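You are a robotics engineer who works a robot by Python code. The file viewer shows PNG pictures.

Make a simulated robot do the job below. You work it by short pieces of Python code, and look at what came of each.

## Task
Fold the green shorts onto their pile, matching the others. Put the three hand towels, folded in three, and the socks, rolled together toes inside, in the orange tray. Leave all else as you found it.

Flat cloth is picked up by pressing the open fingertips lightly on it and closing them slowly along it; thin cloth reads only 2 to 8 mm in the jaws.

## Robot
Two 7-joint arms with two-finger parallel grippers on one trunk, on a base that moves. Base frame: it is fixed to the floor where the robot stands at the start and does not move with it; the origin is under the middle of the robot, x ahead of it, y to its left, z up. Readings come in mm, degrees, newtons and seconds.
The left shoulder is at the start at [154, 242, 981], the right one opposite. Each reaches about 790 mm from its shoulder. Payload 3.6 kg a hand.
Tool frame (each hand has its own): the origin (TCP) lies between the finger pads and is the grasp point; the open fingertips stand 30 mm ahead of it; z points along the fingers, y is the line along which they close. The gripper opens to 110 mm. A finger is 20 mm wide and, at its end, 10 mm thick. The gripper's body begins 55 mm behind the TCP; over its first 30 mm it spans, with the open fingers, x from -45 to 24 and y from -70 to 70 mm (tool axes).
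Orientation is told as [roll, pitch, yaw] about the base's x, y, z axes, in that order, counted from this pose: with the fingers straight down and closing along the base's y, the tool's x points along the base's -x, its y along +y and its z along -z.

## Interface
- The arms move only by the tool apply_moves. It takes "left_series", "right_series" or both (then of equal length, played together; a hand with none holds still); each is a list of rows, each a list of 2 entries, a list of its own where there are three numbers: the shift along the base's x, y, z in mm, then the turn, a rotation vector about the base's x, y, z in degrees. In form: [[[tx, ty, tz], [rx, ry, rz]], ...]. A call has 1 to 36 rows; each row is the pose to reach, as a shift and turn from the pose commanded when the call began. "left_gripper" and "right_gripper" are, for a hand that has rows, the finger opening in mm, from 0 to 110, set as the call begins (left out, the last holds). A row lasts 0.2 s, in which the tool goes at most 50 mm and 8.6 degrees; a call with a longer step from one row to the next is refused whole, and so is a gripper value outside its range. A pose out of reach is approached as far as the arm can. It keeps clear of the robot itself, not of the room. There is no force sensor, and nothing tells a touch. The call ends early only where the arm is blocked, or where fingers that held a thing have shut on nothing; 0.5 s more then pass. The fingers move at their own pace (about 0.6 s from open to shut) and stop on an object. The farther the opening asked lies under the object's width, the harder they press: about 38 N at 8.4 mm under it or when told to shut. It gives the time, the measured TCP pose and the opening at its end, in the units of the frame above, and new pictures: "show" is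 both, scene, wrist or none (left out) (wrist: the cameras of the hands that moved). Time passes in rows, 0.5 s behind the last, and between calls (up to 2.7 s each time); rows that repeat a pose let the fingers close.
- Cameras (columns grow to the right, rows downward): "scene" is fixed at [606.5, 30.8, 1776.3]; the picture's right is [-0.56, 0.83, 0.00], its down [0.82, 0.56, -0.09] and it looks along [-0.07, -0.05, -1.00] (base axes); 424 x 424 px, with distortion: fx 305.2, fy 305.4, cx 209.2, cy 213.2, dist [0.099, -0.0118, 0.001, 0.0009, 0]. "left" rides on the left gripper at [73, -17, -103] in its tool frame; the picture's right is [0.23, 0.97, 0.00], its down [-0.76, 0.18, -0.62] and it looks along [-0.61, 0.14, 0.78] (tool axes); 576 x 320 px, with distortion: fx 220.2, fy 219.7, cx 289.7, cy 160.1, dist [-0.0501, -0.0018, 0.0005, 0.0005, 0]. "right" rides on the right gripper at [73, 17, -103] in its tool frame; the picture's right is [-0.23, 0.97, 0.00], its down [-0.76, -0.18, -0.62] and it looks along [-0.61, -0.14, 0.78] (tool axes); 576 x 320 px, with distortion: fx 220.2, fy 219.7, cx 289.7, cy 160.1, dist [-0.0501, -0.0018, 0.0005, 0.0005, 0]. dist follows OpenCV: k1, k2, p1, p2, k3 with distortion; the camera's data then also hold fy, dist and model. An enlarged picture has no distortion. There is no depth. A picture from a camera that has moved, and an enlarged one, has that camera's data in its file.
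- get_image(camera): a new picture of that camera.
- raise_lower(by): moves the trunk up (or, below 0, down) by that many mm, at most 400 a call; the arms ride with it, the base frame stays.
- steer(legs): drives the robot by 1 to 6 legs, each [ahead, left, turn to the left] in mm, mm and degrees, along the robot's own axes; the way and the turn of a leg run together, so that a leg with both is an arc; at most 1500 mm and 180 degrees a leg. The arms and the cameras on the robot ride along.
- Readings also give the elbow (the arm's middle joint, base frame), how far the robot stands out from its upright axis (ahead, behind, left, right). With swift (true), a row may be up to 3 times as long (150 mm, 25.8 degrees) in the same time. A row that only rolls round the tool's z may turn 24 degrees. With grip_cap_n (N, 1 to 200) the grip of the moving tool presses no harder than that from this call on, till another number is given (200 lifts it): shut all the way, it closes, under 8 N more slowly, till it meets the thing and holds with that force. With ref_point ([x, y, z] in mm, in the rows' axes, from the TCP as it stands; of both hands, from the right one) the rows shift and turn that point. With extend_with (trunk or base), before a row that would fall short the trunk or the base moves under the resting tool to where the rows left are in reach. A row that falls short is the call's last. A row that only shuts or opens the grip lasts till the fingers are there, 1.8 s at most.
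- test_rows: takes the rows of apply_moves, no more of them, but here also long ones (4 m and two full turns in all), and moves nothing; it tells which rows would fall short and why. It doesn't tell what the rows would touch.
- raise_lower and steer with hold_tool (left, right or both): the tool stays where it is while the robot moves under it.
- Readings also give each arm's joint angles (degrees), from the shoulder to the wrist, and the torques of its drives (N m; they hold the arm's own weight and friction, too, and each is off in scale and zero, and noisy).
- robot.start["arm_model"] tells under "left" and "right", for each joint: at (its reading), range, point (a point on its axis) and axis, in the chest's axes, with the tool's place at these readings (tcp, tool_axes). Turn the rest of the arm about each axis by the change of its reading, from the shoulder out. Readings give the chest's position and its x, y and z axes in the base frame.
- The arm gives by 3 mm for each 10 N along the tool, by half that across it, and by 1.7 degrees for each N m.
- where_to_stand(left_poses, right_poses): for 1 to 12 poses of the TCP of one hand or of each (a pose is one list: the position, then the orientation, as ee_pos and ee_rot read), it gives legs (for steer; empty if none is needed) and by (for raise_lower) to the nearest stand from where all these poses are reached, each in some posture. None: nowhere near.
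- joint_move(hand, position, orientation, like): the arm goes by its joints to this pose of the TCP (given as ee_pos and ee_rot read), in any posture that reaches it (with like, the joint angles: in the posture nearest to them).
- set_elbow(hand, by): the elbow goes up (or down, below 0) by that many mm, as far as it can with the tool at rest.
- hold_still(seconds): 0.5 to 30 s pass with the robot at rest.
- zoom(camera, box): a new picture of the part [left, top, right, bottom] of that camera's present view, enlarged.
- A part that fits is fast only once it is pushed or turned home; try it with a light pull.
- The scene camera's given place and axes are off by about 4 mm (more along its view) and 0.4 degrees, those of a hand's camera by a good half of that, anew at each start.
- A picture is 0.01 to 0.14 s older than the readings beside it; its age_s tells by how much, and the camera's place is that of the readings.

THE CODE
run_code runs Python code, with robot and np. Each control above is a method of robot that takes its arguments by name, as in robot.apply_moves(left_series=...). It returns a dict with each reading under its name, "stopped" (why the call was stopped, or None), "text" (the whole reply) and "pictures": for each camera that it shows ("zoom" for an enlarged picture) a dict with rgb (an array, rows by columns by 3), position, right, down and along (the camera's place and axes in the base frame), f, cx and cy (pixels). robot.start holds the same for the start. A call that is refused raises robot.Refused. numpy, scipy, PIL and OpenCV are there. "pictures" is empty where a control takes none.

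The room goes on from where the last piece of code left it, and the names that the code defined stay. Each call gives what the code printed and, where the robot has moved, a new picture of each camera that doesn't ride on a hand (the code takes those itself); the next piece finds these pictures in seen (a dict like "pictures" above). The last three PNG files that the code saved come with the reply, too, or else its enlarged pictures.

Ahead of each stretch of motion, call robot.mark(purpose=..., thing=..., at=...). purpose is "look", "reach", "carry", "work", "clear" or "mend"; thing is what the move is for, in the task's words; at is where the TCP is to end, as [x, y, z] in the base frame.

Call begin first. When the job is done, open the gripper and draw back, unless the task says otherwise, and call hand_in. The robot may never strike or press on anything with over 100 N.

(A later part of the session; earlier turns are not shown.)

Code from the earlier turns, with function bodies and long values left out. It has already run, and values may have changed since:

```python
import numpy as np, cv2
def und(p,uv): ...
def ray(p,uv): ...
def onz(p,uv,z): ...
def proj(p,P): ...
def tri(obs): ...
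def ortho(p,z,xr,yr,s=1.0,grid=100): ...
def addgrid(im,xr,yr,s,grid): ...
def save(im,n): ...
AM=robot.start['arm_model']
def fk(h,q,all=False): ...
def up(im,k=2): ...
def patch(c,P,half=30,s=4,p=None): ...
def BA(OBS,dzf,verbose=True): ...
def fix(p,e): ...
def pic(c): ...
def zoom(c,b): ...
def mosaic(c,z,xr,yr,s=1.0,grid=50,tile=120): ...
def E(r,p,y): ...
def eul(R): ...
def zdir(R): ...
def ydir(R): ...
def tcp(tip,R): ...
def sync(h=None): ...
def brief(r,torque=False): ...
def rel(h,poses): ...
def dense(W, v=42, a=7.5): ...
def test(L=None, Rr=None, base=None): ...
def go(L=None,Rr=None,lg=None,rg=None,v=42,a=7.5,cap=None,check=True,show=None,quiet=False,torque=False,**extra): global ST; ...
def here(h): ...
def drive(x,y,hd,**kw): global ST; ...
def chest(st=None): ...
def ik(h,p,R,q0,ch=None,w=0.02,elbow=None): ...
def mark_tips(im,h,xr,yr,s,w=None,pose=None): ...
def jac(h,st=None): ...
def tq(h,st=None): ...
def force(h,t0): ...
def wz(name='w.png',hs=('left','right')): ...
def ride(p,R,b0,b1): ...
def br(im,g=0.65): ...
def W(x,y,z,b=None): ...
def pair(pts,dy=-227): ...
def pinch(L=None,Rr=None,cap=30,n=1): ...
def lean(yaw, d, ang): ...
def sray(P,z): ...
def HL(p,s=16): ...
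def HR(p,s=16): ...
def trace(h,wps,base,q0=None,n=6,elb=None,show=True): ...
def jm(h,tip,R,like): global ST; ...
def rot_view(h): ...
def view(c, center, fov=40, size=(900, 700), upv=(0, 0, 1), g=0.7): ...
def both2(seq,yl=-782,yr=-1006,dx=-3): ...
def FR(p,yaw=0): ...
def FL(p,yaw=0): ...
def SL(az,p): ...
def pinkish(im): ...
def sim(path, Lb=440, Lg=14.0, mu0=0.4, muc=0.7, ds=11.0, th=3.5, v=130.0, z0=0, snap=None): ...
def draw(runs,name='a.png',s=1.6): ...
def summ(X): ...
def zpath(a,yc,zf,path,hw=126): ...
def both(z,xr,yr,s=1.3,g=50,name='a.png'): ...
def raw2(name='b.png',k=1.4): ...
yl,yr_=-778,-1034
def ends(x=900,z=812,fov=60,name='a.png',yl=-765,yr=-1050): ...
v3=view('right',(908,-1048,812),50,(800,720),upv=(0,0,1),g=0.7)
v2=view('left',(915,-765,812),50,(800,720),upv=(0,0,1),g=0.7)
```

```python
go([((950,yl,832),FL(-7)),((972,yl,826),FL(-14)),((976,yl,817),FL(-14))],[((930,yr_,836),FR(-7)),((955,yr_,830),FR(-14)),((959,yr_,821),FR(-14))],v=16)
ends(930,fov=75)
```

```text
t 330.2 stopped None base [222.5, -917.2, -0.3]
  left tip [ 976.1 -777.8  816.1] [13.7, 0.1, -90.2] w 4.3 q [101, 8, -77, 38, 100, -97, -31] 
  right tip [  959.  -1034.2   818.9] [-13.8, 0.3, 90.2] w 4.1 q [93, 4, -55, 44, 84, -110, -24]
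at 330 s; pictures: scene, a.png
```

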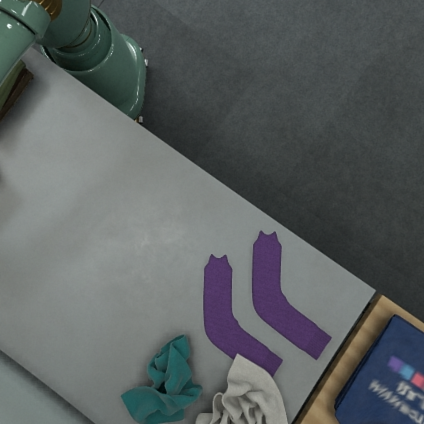

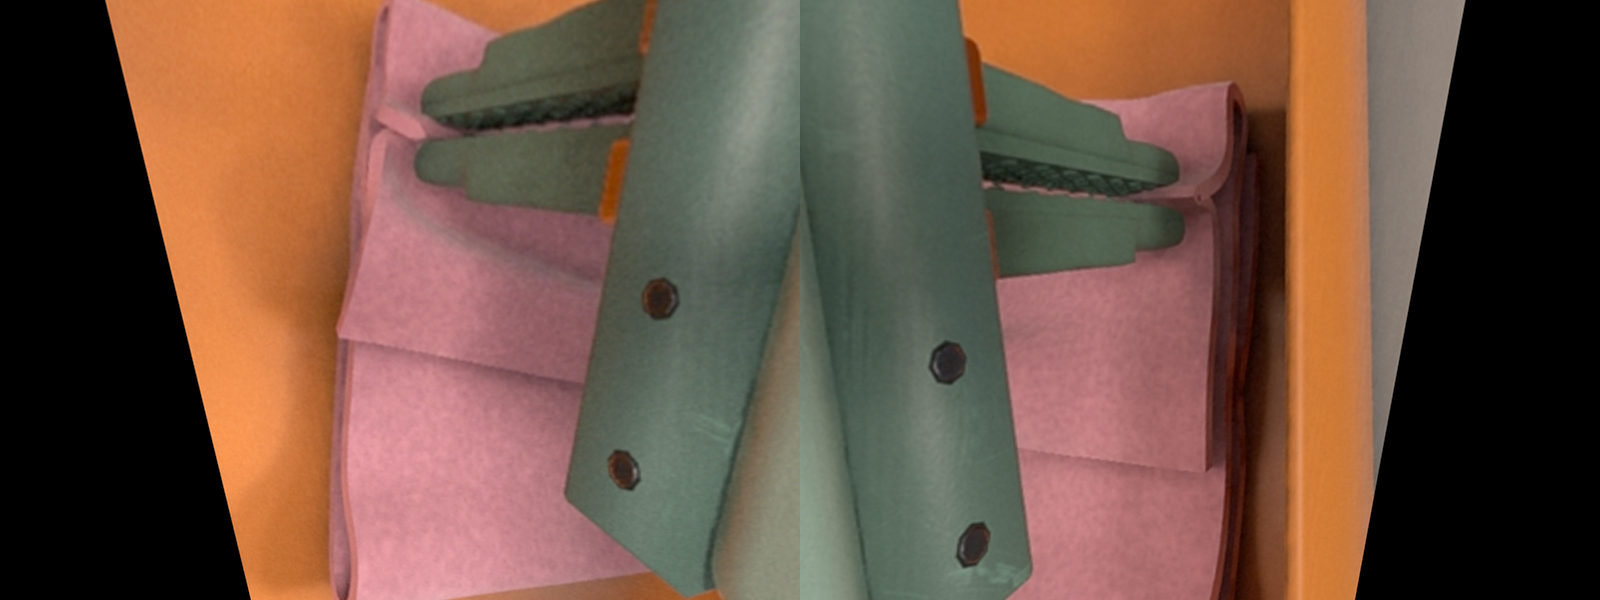

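```python
go([((921,yl,814),FL(0))],[((914,yr_,817),FR(0))],v=14)
both(812,(800,1040),(-1100,-720),2.0)
```

```text
t 332.1 stopped None base [222.4, -917.2, -0.3]
  left tip [ 921.7 -777.9  813.2] [0.3, 0.0, -90.1] w 4.2 q [101, 9, -75, 41, 113, -115, -21] 
  right tip [  915.  -1033.7   815.2] [0.0, 0.2, 90.2] w 4.1 q [95, 2, -53, 38, 97, -127, -17]
at 332 s; pictures: scene, a.png
```

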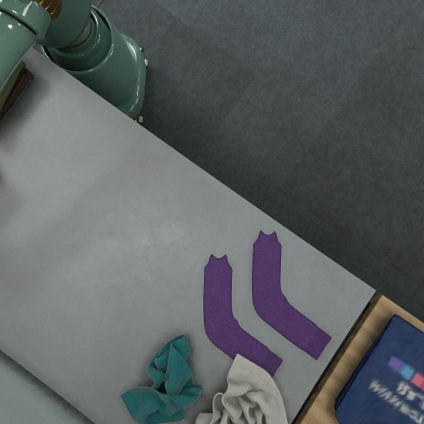

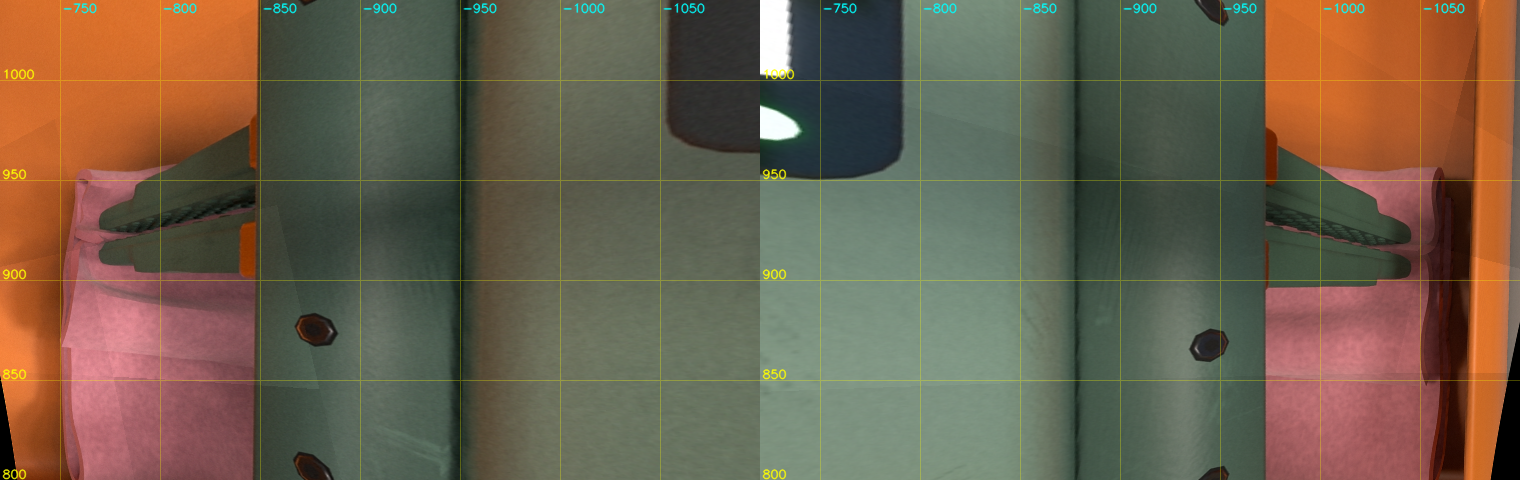

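```python
v2=view('left',(890,-755,808),75,(1500,600),upv=(0,0,1),g=0.8); v3=view('right',(890,-1058,808),75,(1500,600),upv=(0,0,1),g=0.6); save(np.vstack([v2['rgb'],v3['rgb']]),'a.png')
```

```text
at 332 s; pictures: a.png
```

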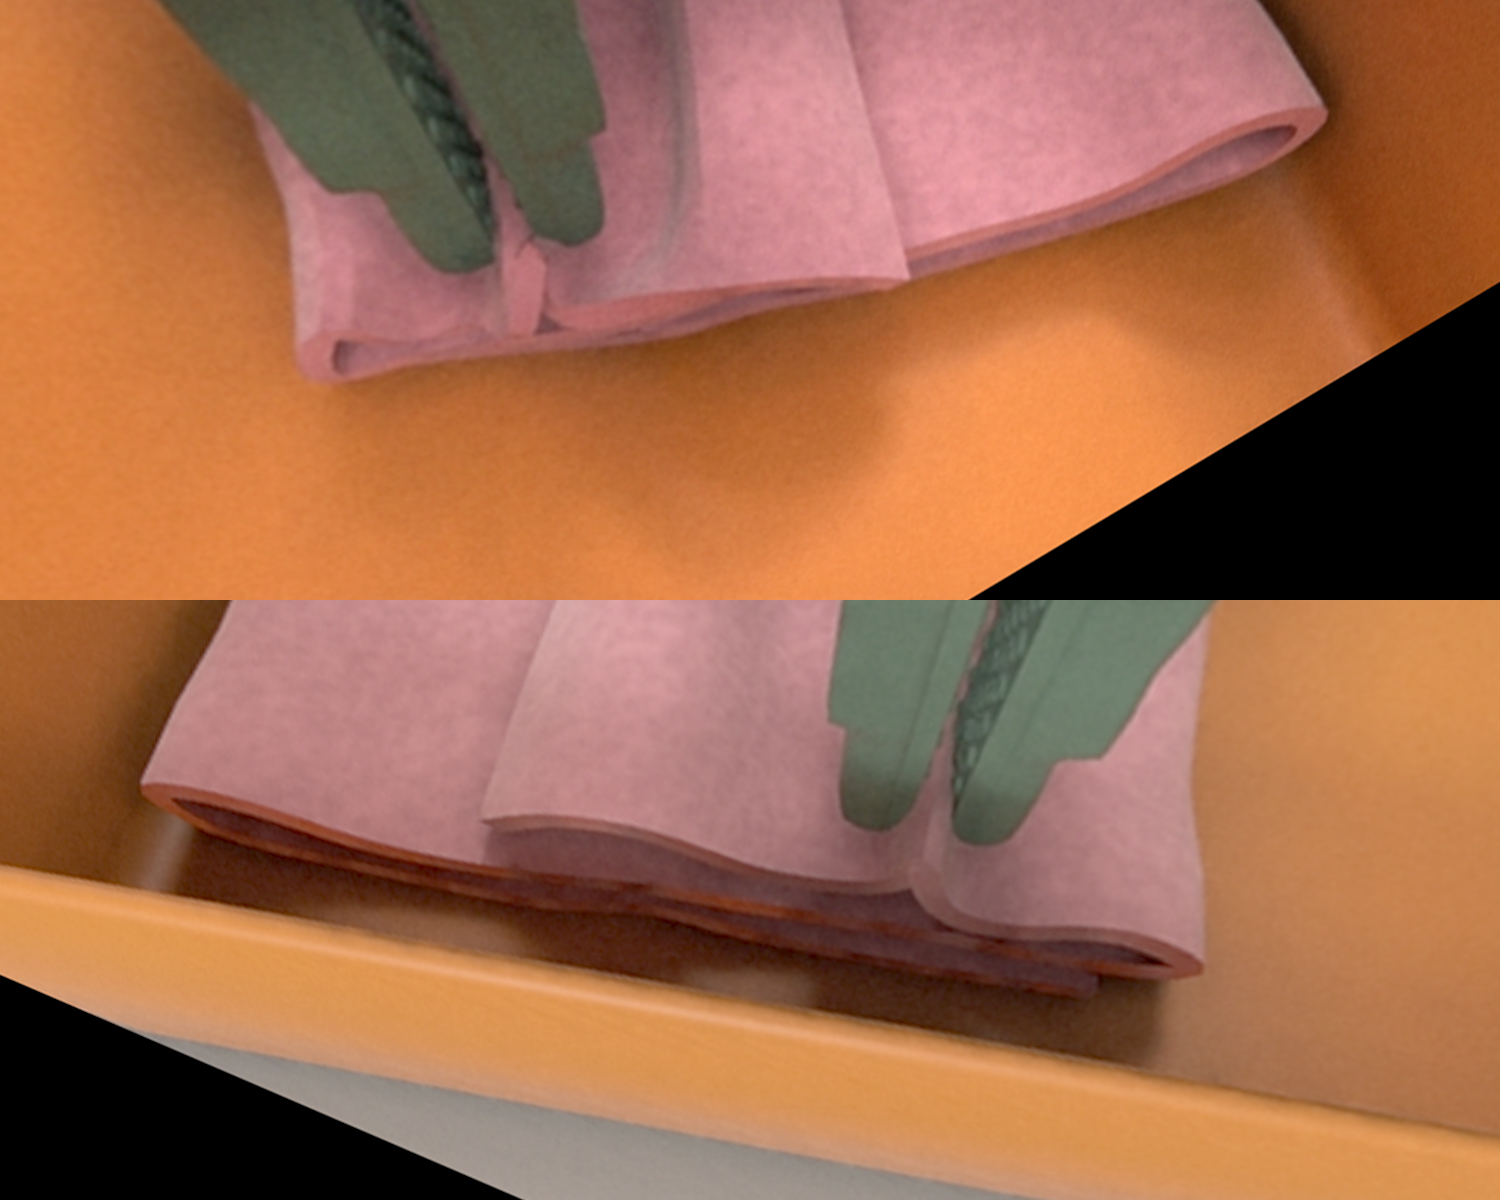

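```python
go([((917,yl,826),FL(3)),((879,yl,826),FL(8))],[((910,yr_,829),FR(3)),((872,yr_,829),FR(8))],v=13)
def sides(x=870,z=810,yl_=-755,yr2=-1058,fov=75,name='a.png'):
    v2=view('left',(x,yl_,z),fov,(1400,560),upv=(0,0,1),g=0.8); v3=view('right',(x,yr2,z),fov,(1400,560),upv=(0,0,1),g=0.6); save(np.vstack([v2['rgb'],v3['rgb']]),name)
sides(); both(812,(770,1000),(-1100,-720),2.0,name='b.png')
```

```text
t 333.8 stopped None base [222.5, -917.2, -0.3]
  left tip [ 879.8 -778.5  824.9] [-8.0, 0.0, -90.0] w 4.2 q [102, 12, -79, 47, 129, -126, -10] 
  right tip [  872.5 -1033.7   826.9] [8.1, 0.3, 90.1] w 4.1 q [94, 5, -53, 46, 117, -145, 1]
at 334 s; pictures: scene, a.png, b.png
```

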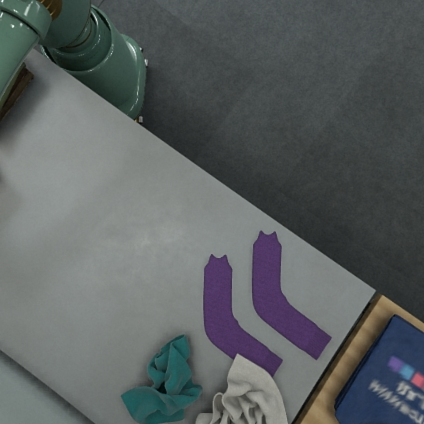

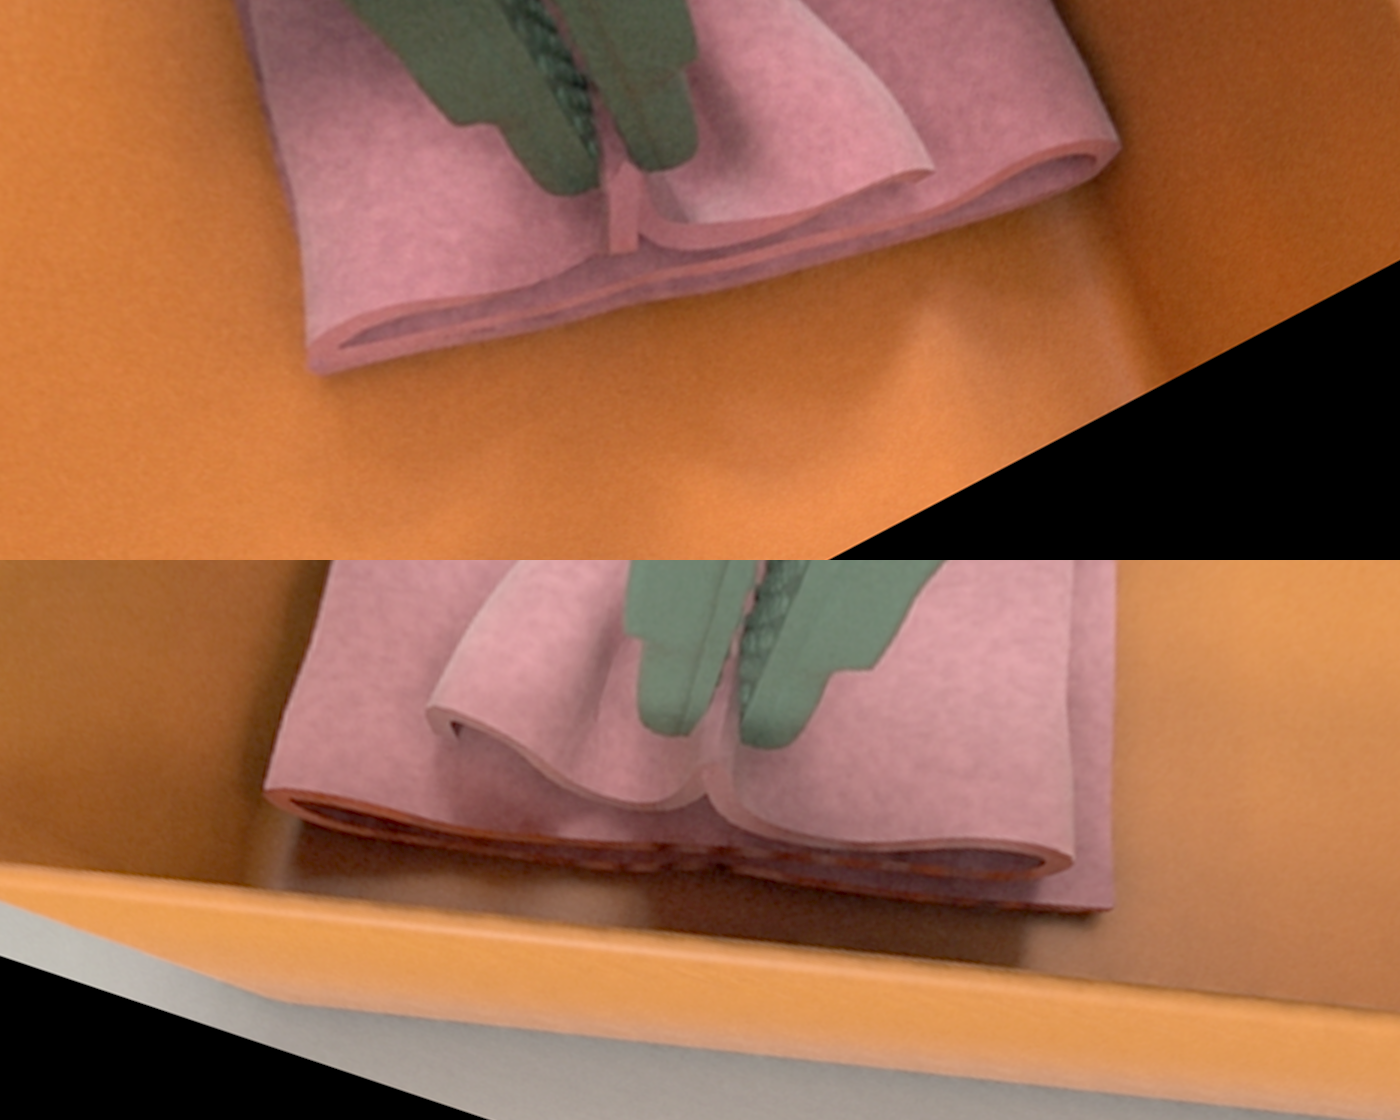

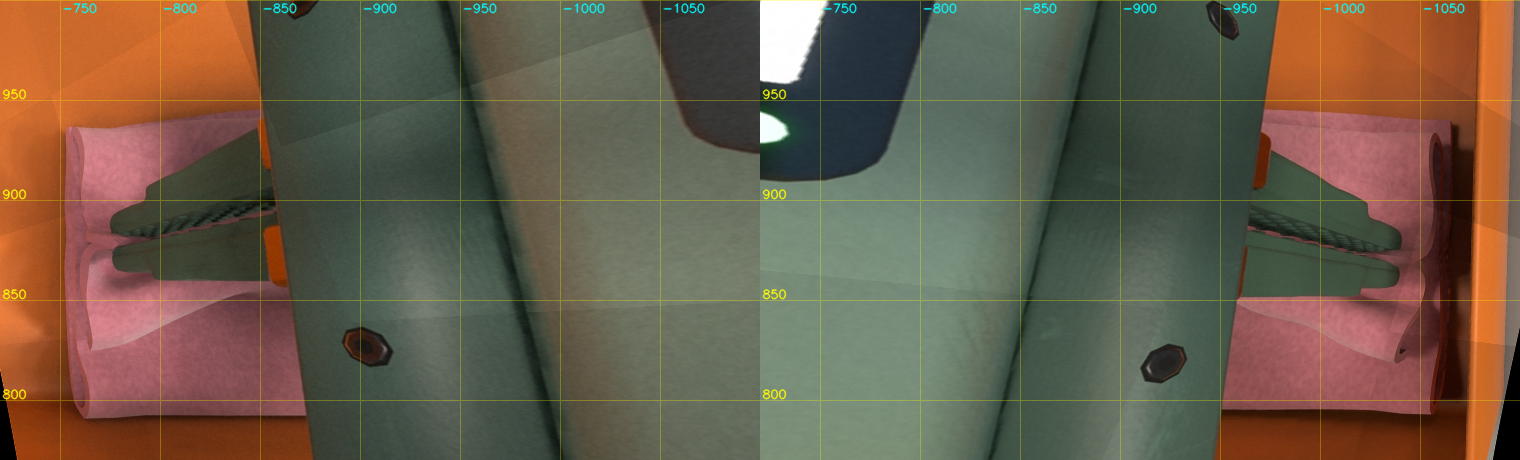

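```python
print(AM['right']['range'])
L=[((868,yl+2,848),FL(10)),((848,yl+3,858),FL(14))]; Rr=[((862,yr_-2,851),FR(10)),((843,yr_-3,861),FR(14))]
print(test(L,Rr))
go(L,Rr,v=16)
sides(860,820); both(812,(770,1000),(-1100,-720),2.0,name='b.png')
```

```text
[[-66.0, 170.0], [-23.0, 147.0], [-147.0, 147.0], [2.0, 144.0], [-164.0, 164.0], [-164.0, 164.0], [-172.0, 172.0]]
every row is in reach
t 335.3 stopped None base [222.5, -917.2, -0.3]
  left tip [ 848.1 -774.9  857.4] [-14.0, 0.1, -90.0] w 4.2 q [106, 15, -82, 52, 144, -136, 0] 
  right tip [  843.6 -1037.    859. ] [14.1, 0.0, 90.4] w 4.1 q [101, 9, -67, 50, 141, -150, 11]
at 335 s; pictures: scene, a.png, b.png
```

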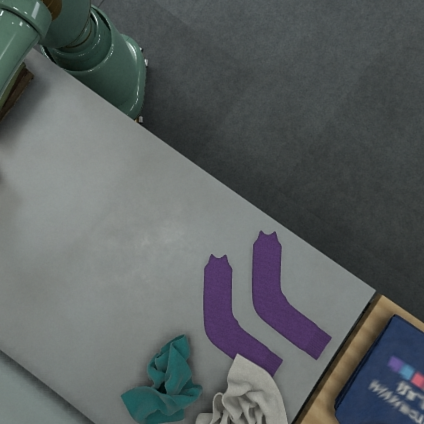

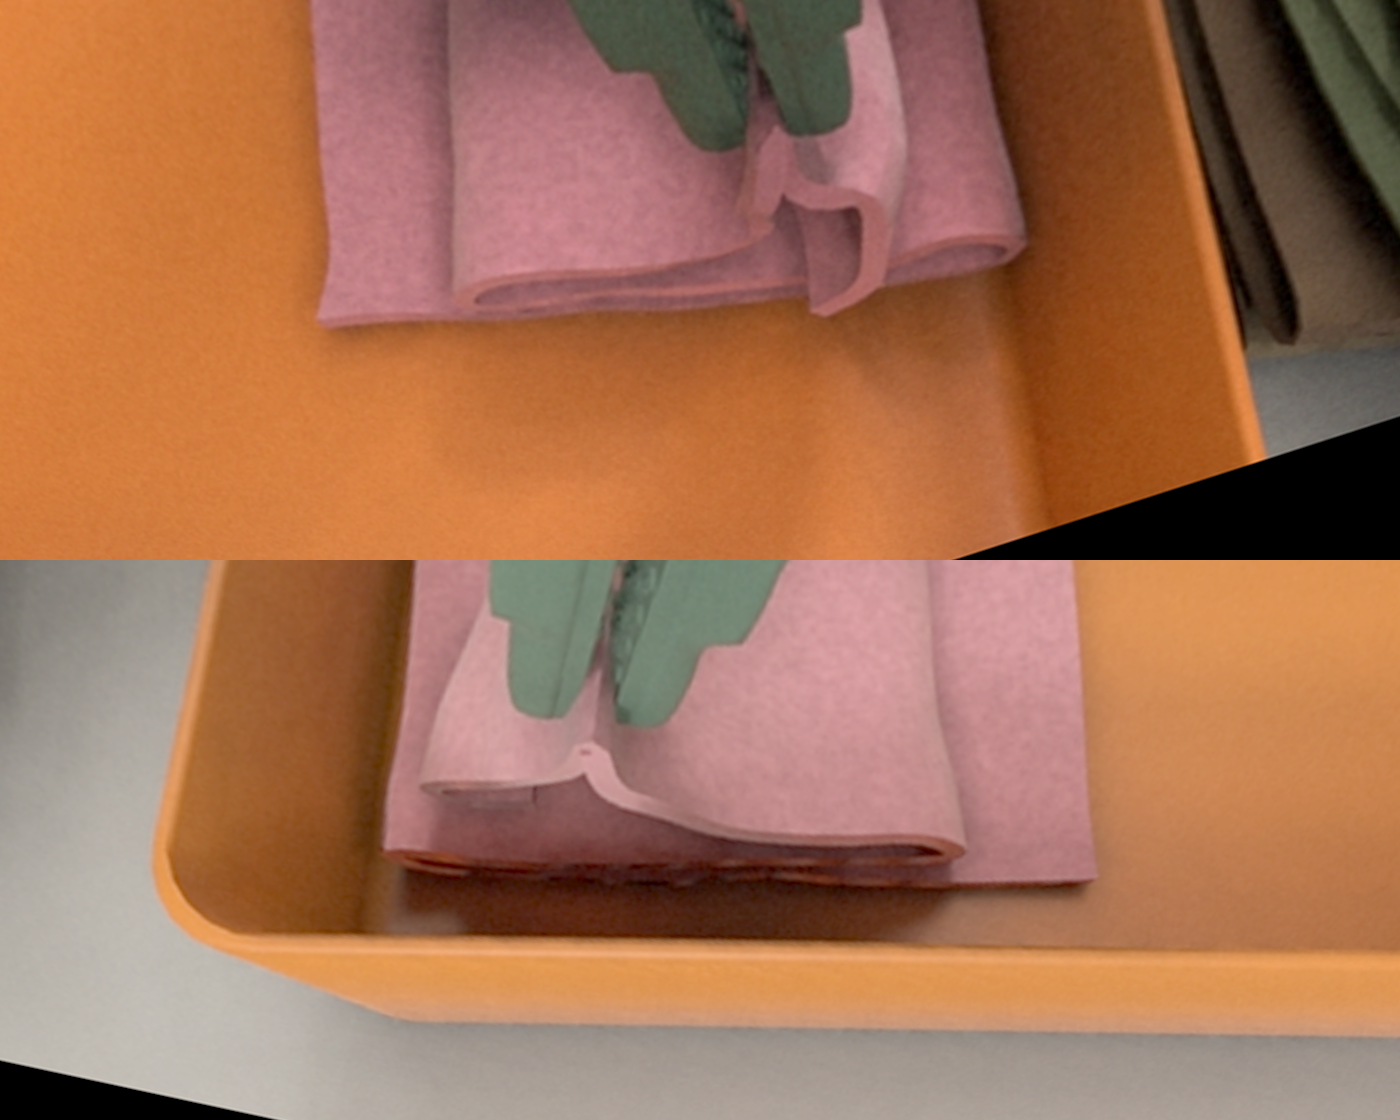

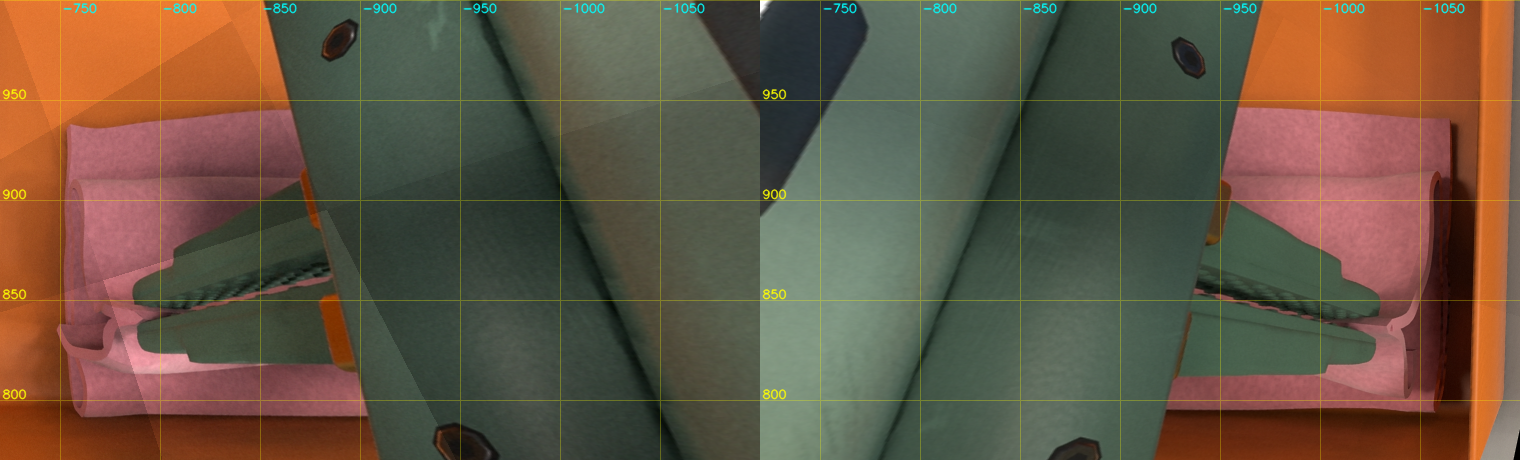

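```python
L=[((880,yl+1,846),FL(6)),((902,yl,824),FL(0)),((908,yl,811),FL(0)),((955,yl,811),FL(-6))]
Rr=[((878,yr_-1,849),FR(6)),((903,yr_,827),FR(0)),((909,yr_,814),FR(0)),((955,yr_,814.5),FR(-6))]
print(test(L,Rr))
go(L,Rr,v=15)
sides(920,810); both(812,(790,1030),(-1100,-720),2.0,name='b.png')
```

```text
every row is in reach
t 338.4 stopped None base [222.5, -917.2, -0.3]
  left tip [ 954.3 -777.6  813.2] [5.9, 0.1, -90.1] w 4.2 q [102, 4, -75, 30, 106, -106, -32] 
  right tip [  953.  -1033.8   815.1] [-5.6, 0.0, 90.2] w 4.1 q [103, -7, -57, 13, 88, -106, -39]
at 338 s; pictures: scene, a.png, b.png
```

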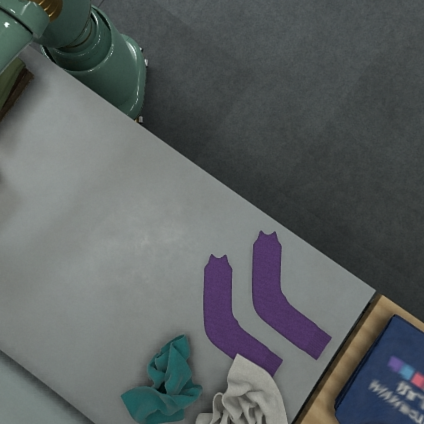

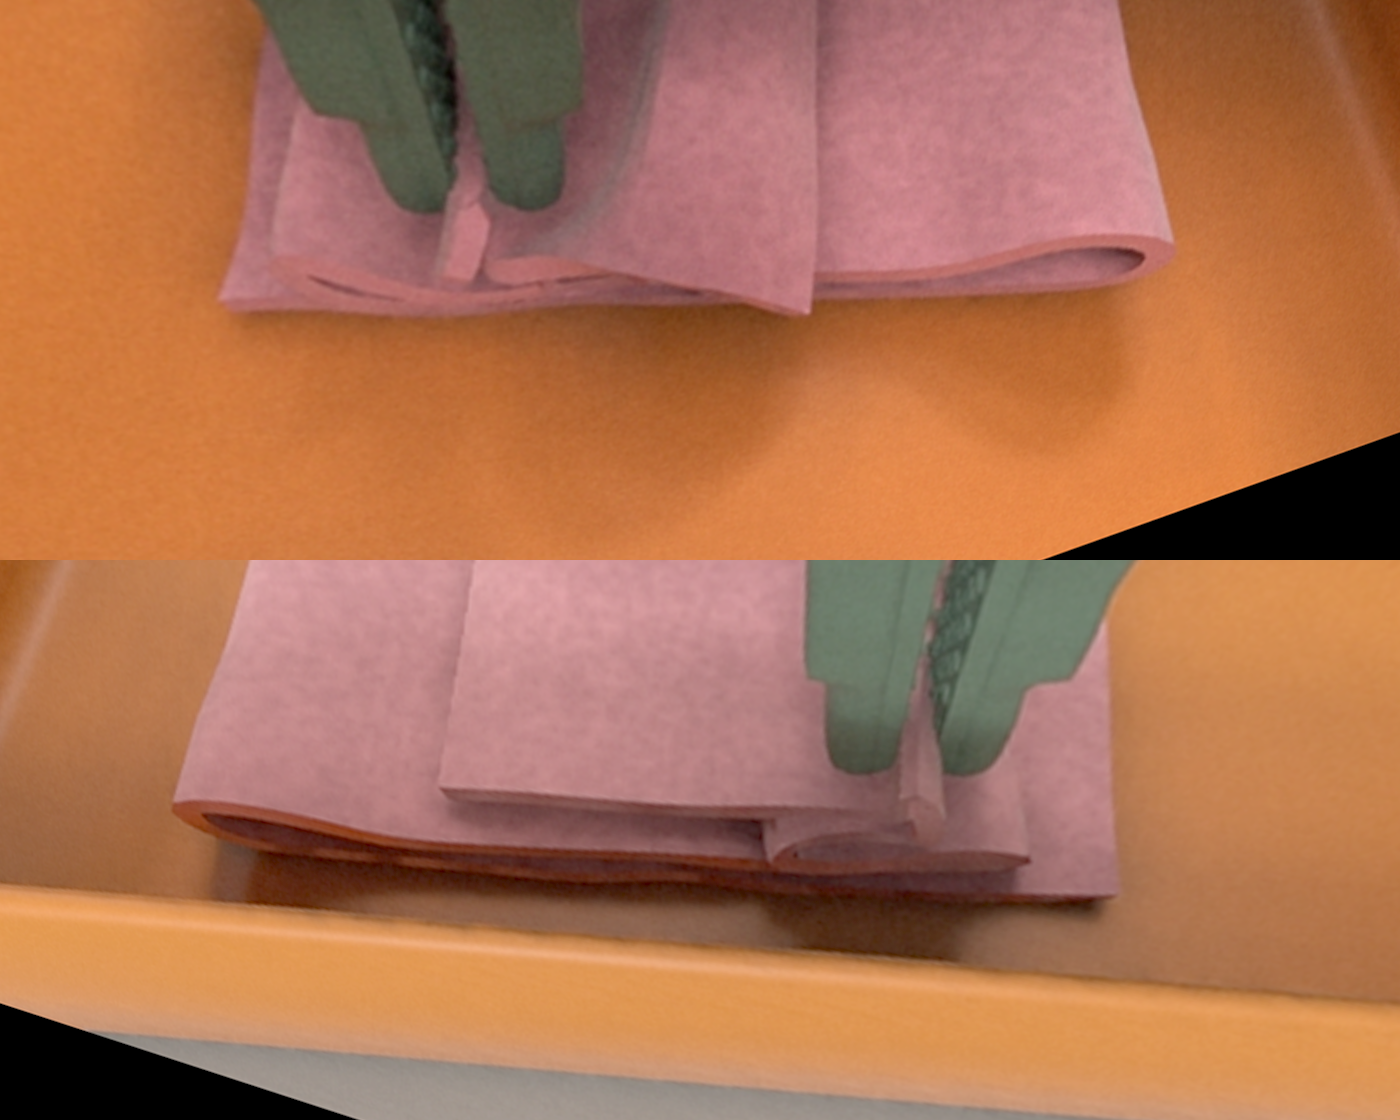

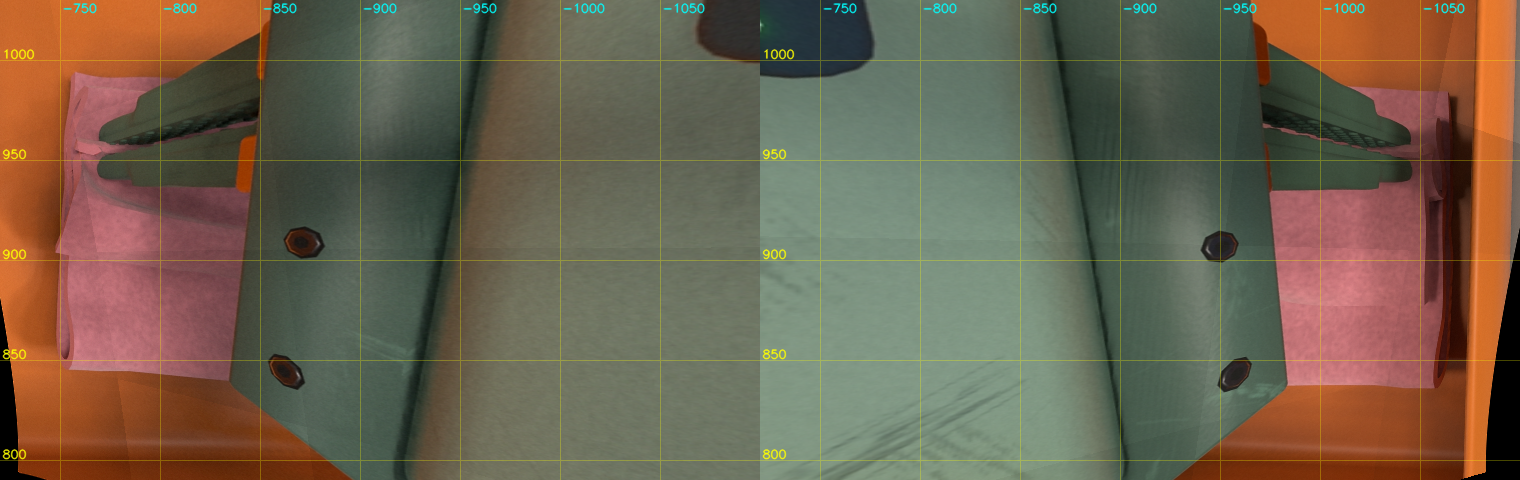

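```python
go([((955,yl,816),FL(-6)),((952,yl,835),FL(-5)),((905,yl,900),FL(0))],[((953,yr_,819),FR(-6)),((950,yr_,838),FR(-5)),((900,yr_,900),FR(0))],lg=36,rg=36,v=30)
sides(915,810,fov=52); both(812,(810,1030),(-1100,-720),2.0,name='b.png')
```

```text
t 340.6 stopped None base [222.4, -917.2, -0.3]
  left tip [ 905.4 -777.8  899. ] [0.1, 0.2, -90.0] w 36.3 q [108, 12, -73, 48, 126, -130, -8] 
  right tip [  899.8 -1033.4   899.5] [0.0, 0.2, 90.4] w 36.0 q [102, 5, -56, 46, 117, -142, -2]
at 341 s; pictures: scene, a.png, b.png
```

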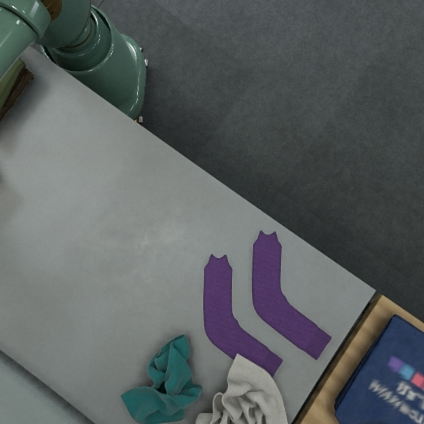

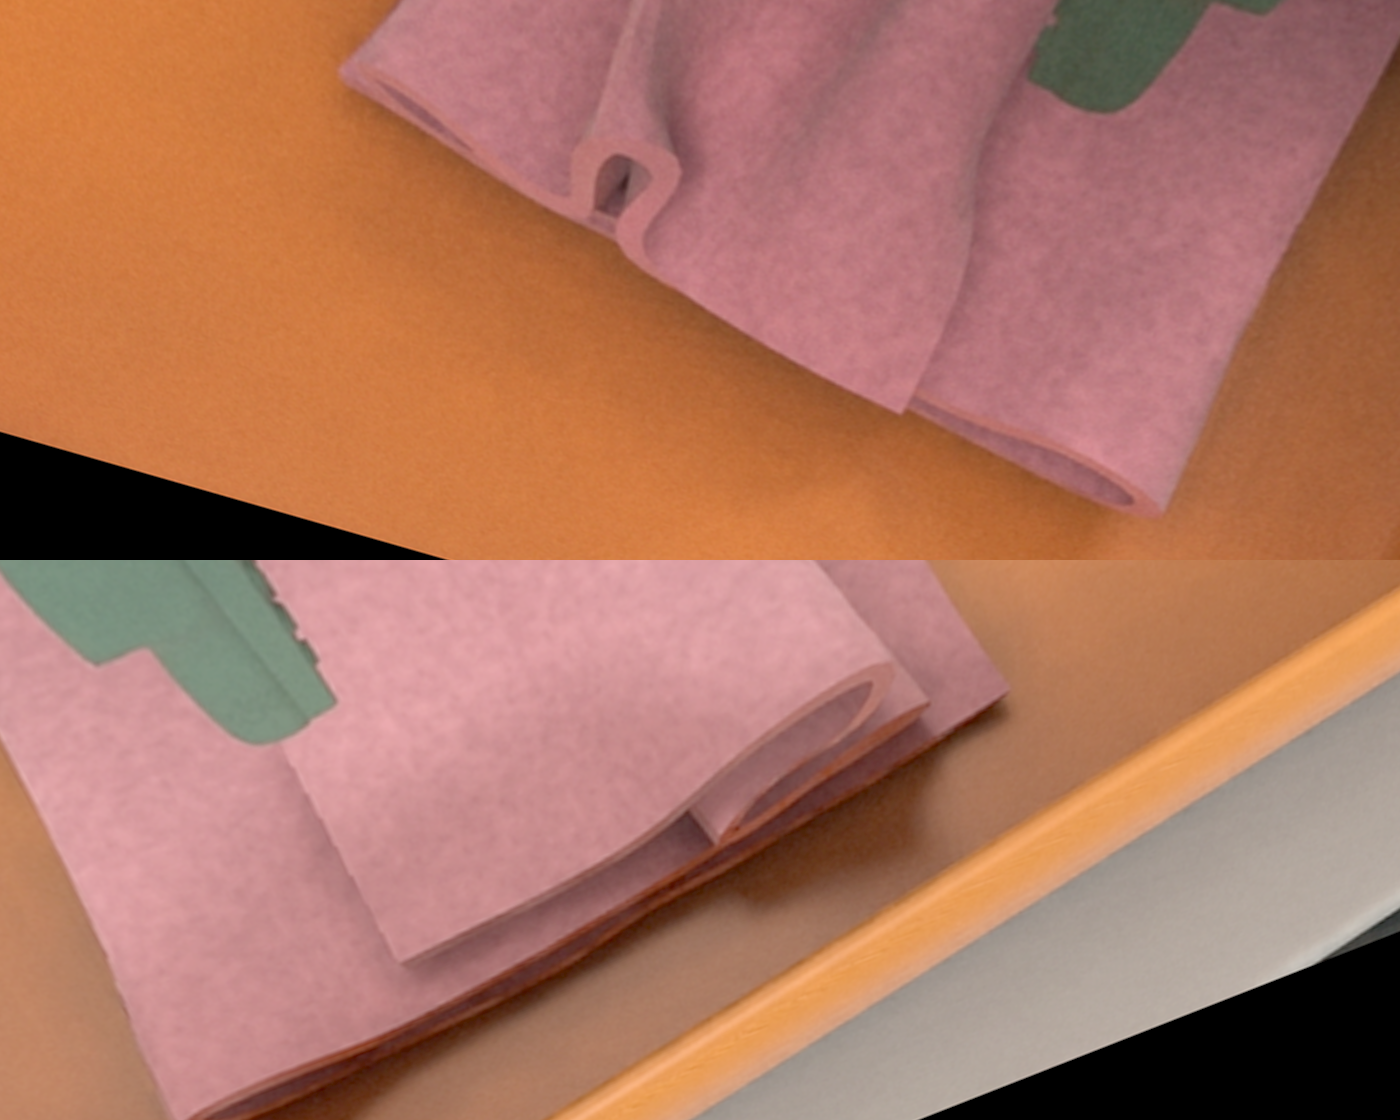

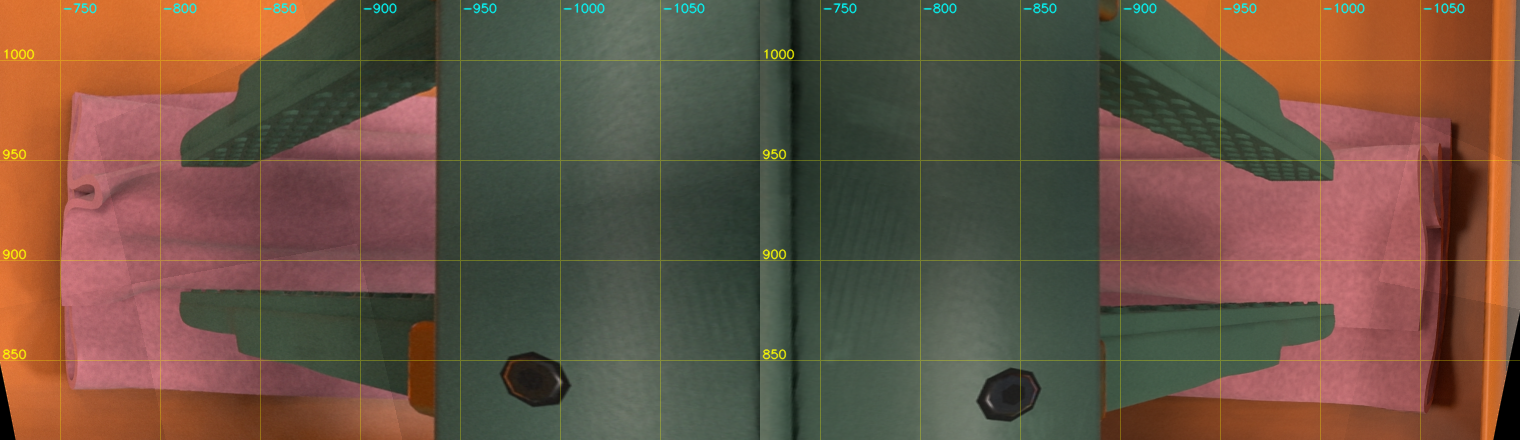

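```python
pl=((906,-777,810.6),FL(0)); pr=((891,-1030,813.5),FR(0))
go([((906,-777,835),FL(0)),pl+(14,)],[((891,-1030,838),FR(0)),pr+(14,)],lg=32,rg=32)
sides(895,810,fov=60,name='b.png')
pinch(pl,pr)
sides(895,810,fov=60)
```

```text
t 341.8 stopped None base [222.5, -917.2, -0.3]
  left tip [ 906.5 -776.9  812.5] [0.3, 0.2, -90.1] w 32.1 q [99, 13, -72, 50, 113, -119, -15] 
  right tip [  890.2 -1029.9   813.1] [-0.1, 0.2, 90.6] w 32.1 q [91, 7, -56, 53, 105, -132, -6] 
t 345.3 stopped None base [222.5, -917.2, -0.3]
  left tip [ 906.4 -777.   812. ] [0.2, -0.1, -90.2] w 5.0 q [98, 13, -72, 50, 113, -119, -15] 
  right tip [  890.8 -1029.9   812.1] [0.0, 0.2, 90.1] w 0.0 q [92, 7, -56, 53, 105, -132, -6] 
t 345.8 stopped None base [222.5, -917.2, -0.3]
  left tip [ 906.6 -777.1  812. ] [0.4, 0.0, -90.2] w 4.2 q [98, 13, -72, 50, 113, -118, -15] 
  right tip [  890.9 -1029.7   812.2] [0.0, 0.2, 90.1] w 0.0 q [92, 7, -56, 53, 105, -132, -6]
at 346 s; pictures: scene, b.png, a.png
```

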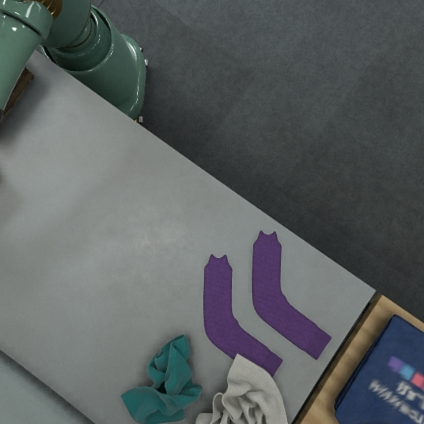

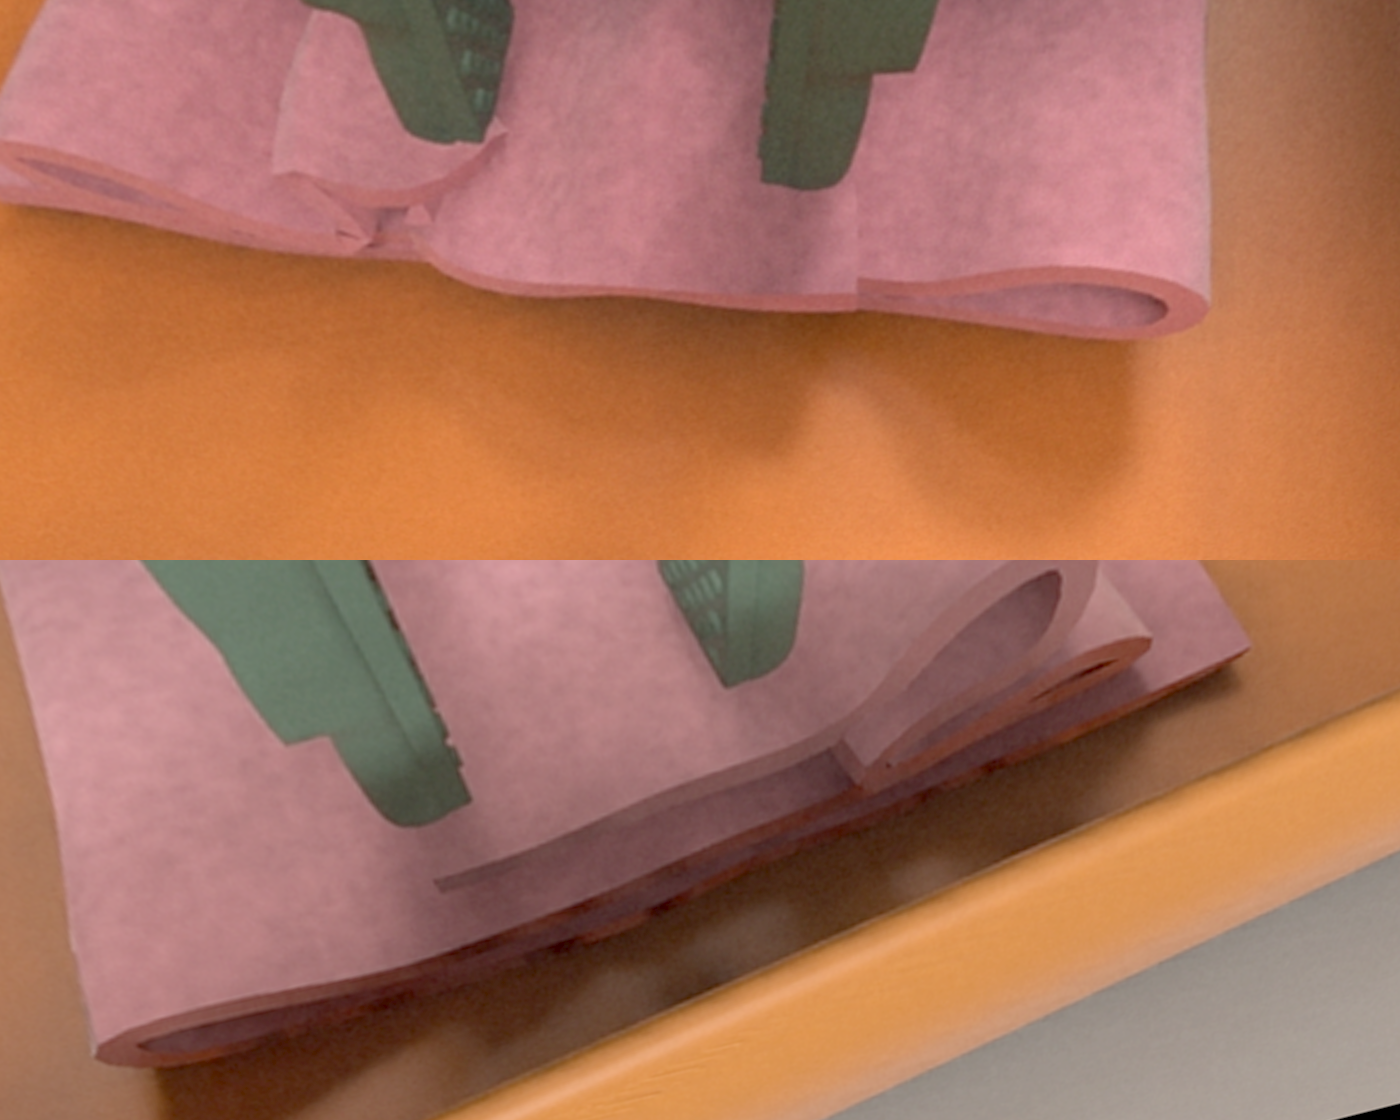

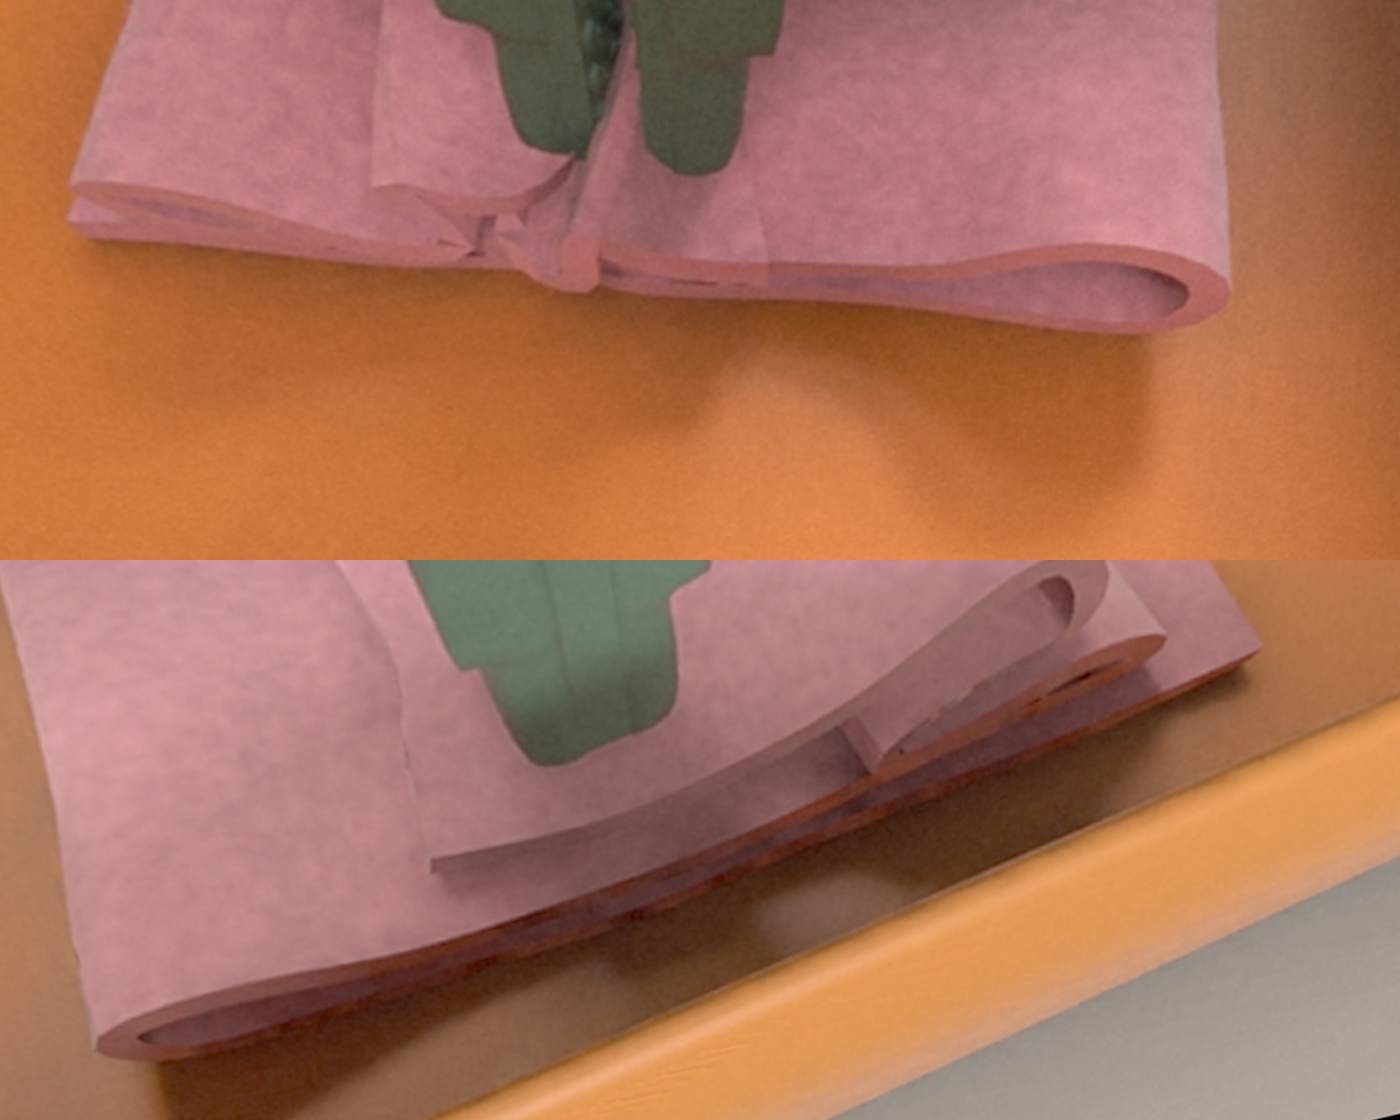

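```python
pr=((893,-1030,810.3),FR(0))
go(None,[((892,-1030,820),FR(0))]*2+[pr],rg=32,check=False)
pinch(None,pr)
sides(895,810,fov=60)
```

```text
t 346.7 stopped None base [222.5, -917.2, -0.3]
  left tip [ 906.5 -777.2  812.1] [0.4, 0.0, -90.2] w 4.2 q [98, 13, -72, 50, 113, -118, -15] 
  right tip [  893.4 -1030.1   810.5] [0.0, 0.2, 90.1] w 32.1 q [92, 7, -56, 52, 104, -131, -7] 
t 348.9 stopped None base [222.5, -917.2, -0.3]
  left tip [ 906.5 -777.1  812. ] [0.4, 0.0, -90.2] w 4.2 q [98, 13, -72, 50, 113, -118, -15] 
  right tip [  893.4 -1029.9   810.1] [0.0, 0.4, 90.2] w 4.3 q [92, 7, -56, 51, 104, -131, -7] 
t 349.5 stopped None base [222.4, -917.2, -0.3]
  left tip [ 906.5 -777.2  812. ] [0.4, 0.0, -90.2] w 4.2 q [98, 13, -72, 50, 113, -118, -15] 
  right tip [  893.4 -1029.9   810.1] [-0.1, 0.4, 90.2] w 4.1 q [92, 7, -56, 52, 104, -131, -7]
at 349 s; pictures: scene, a.png
```

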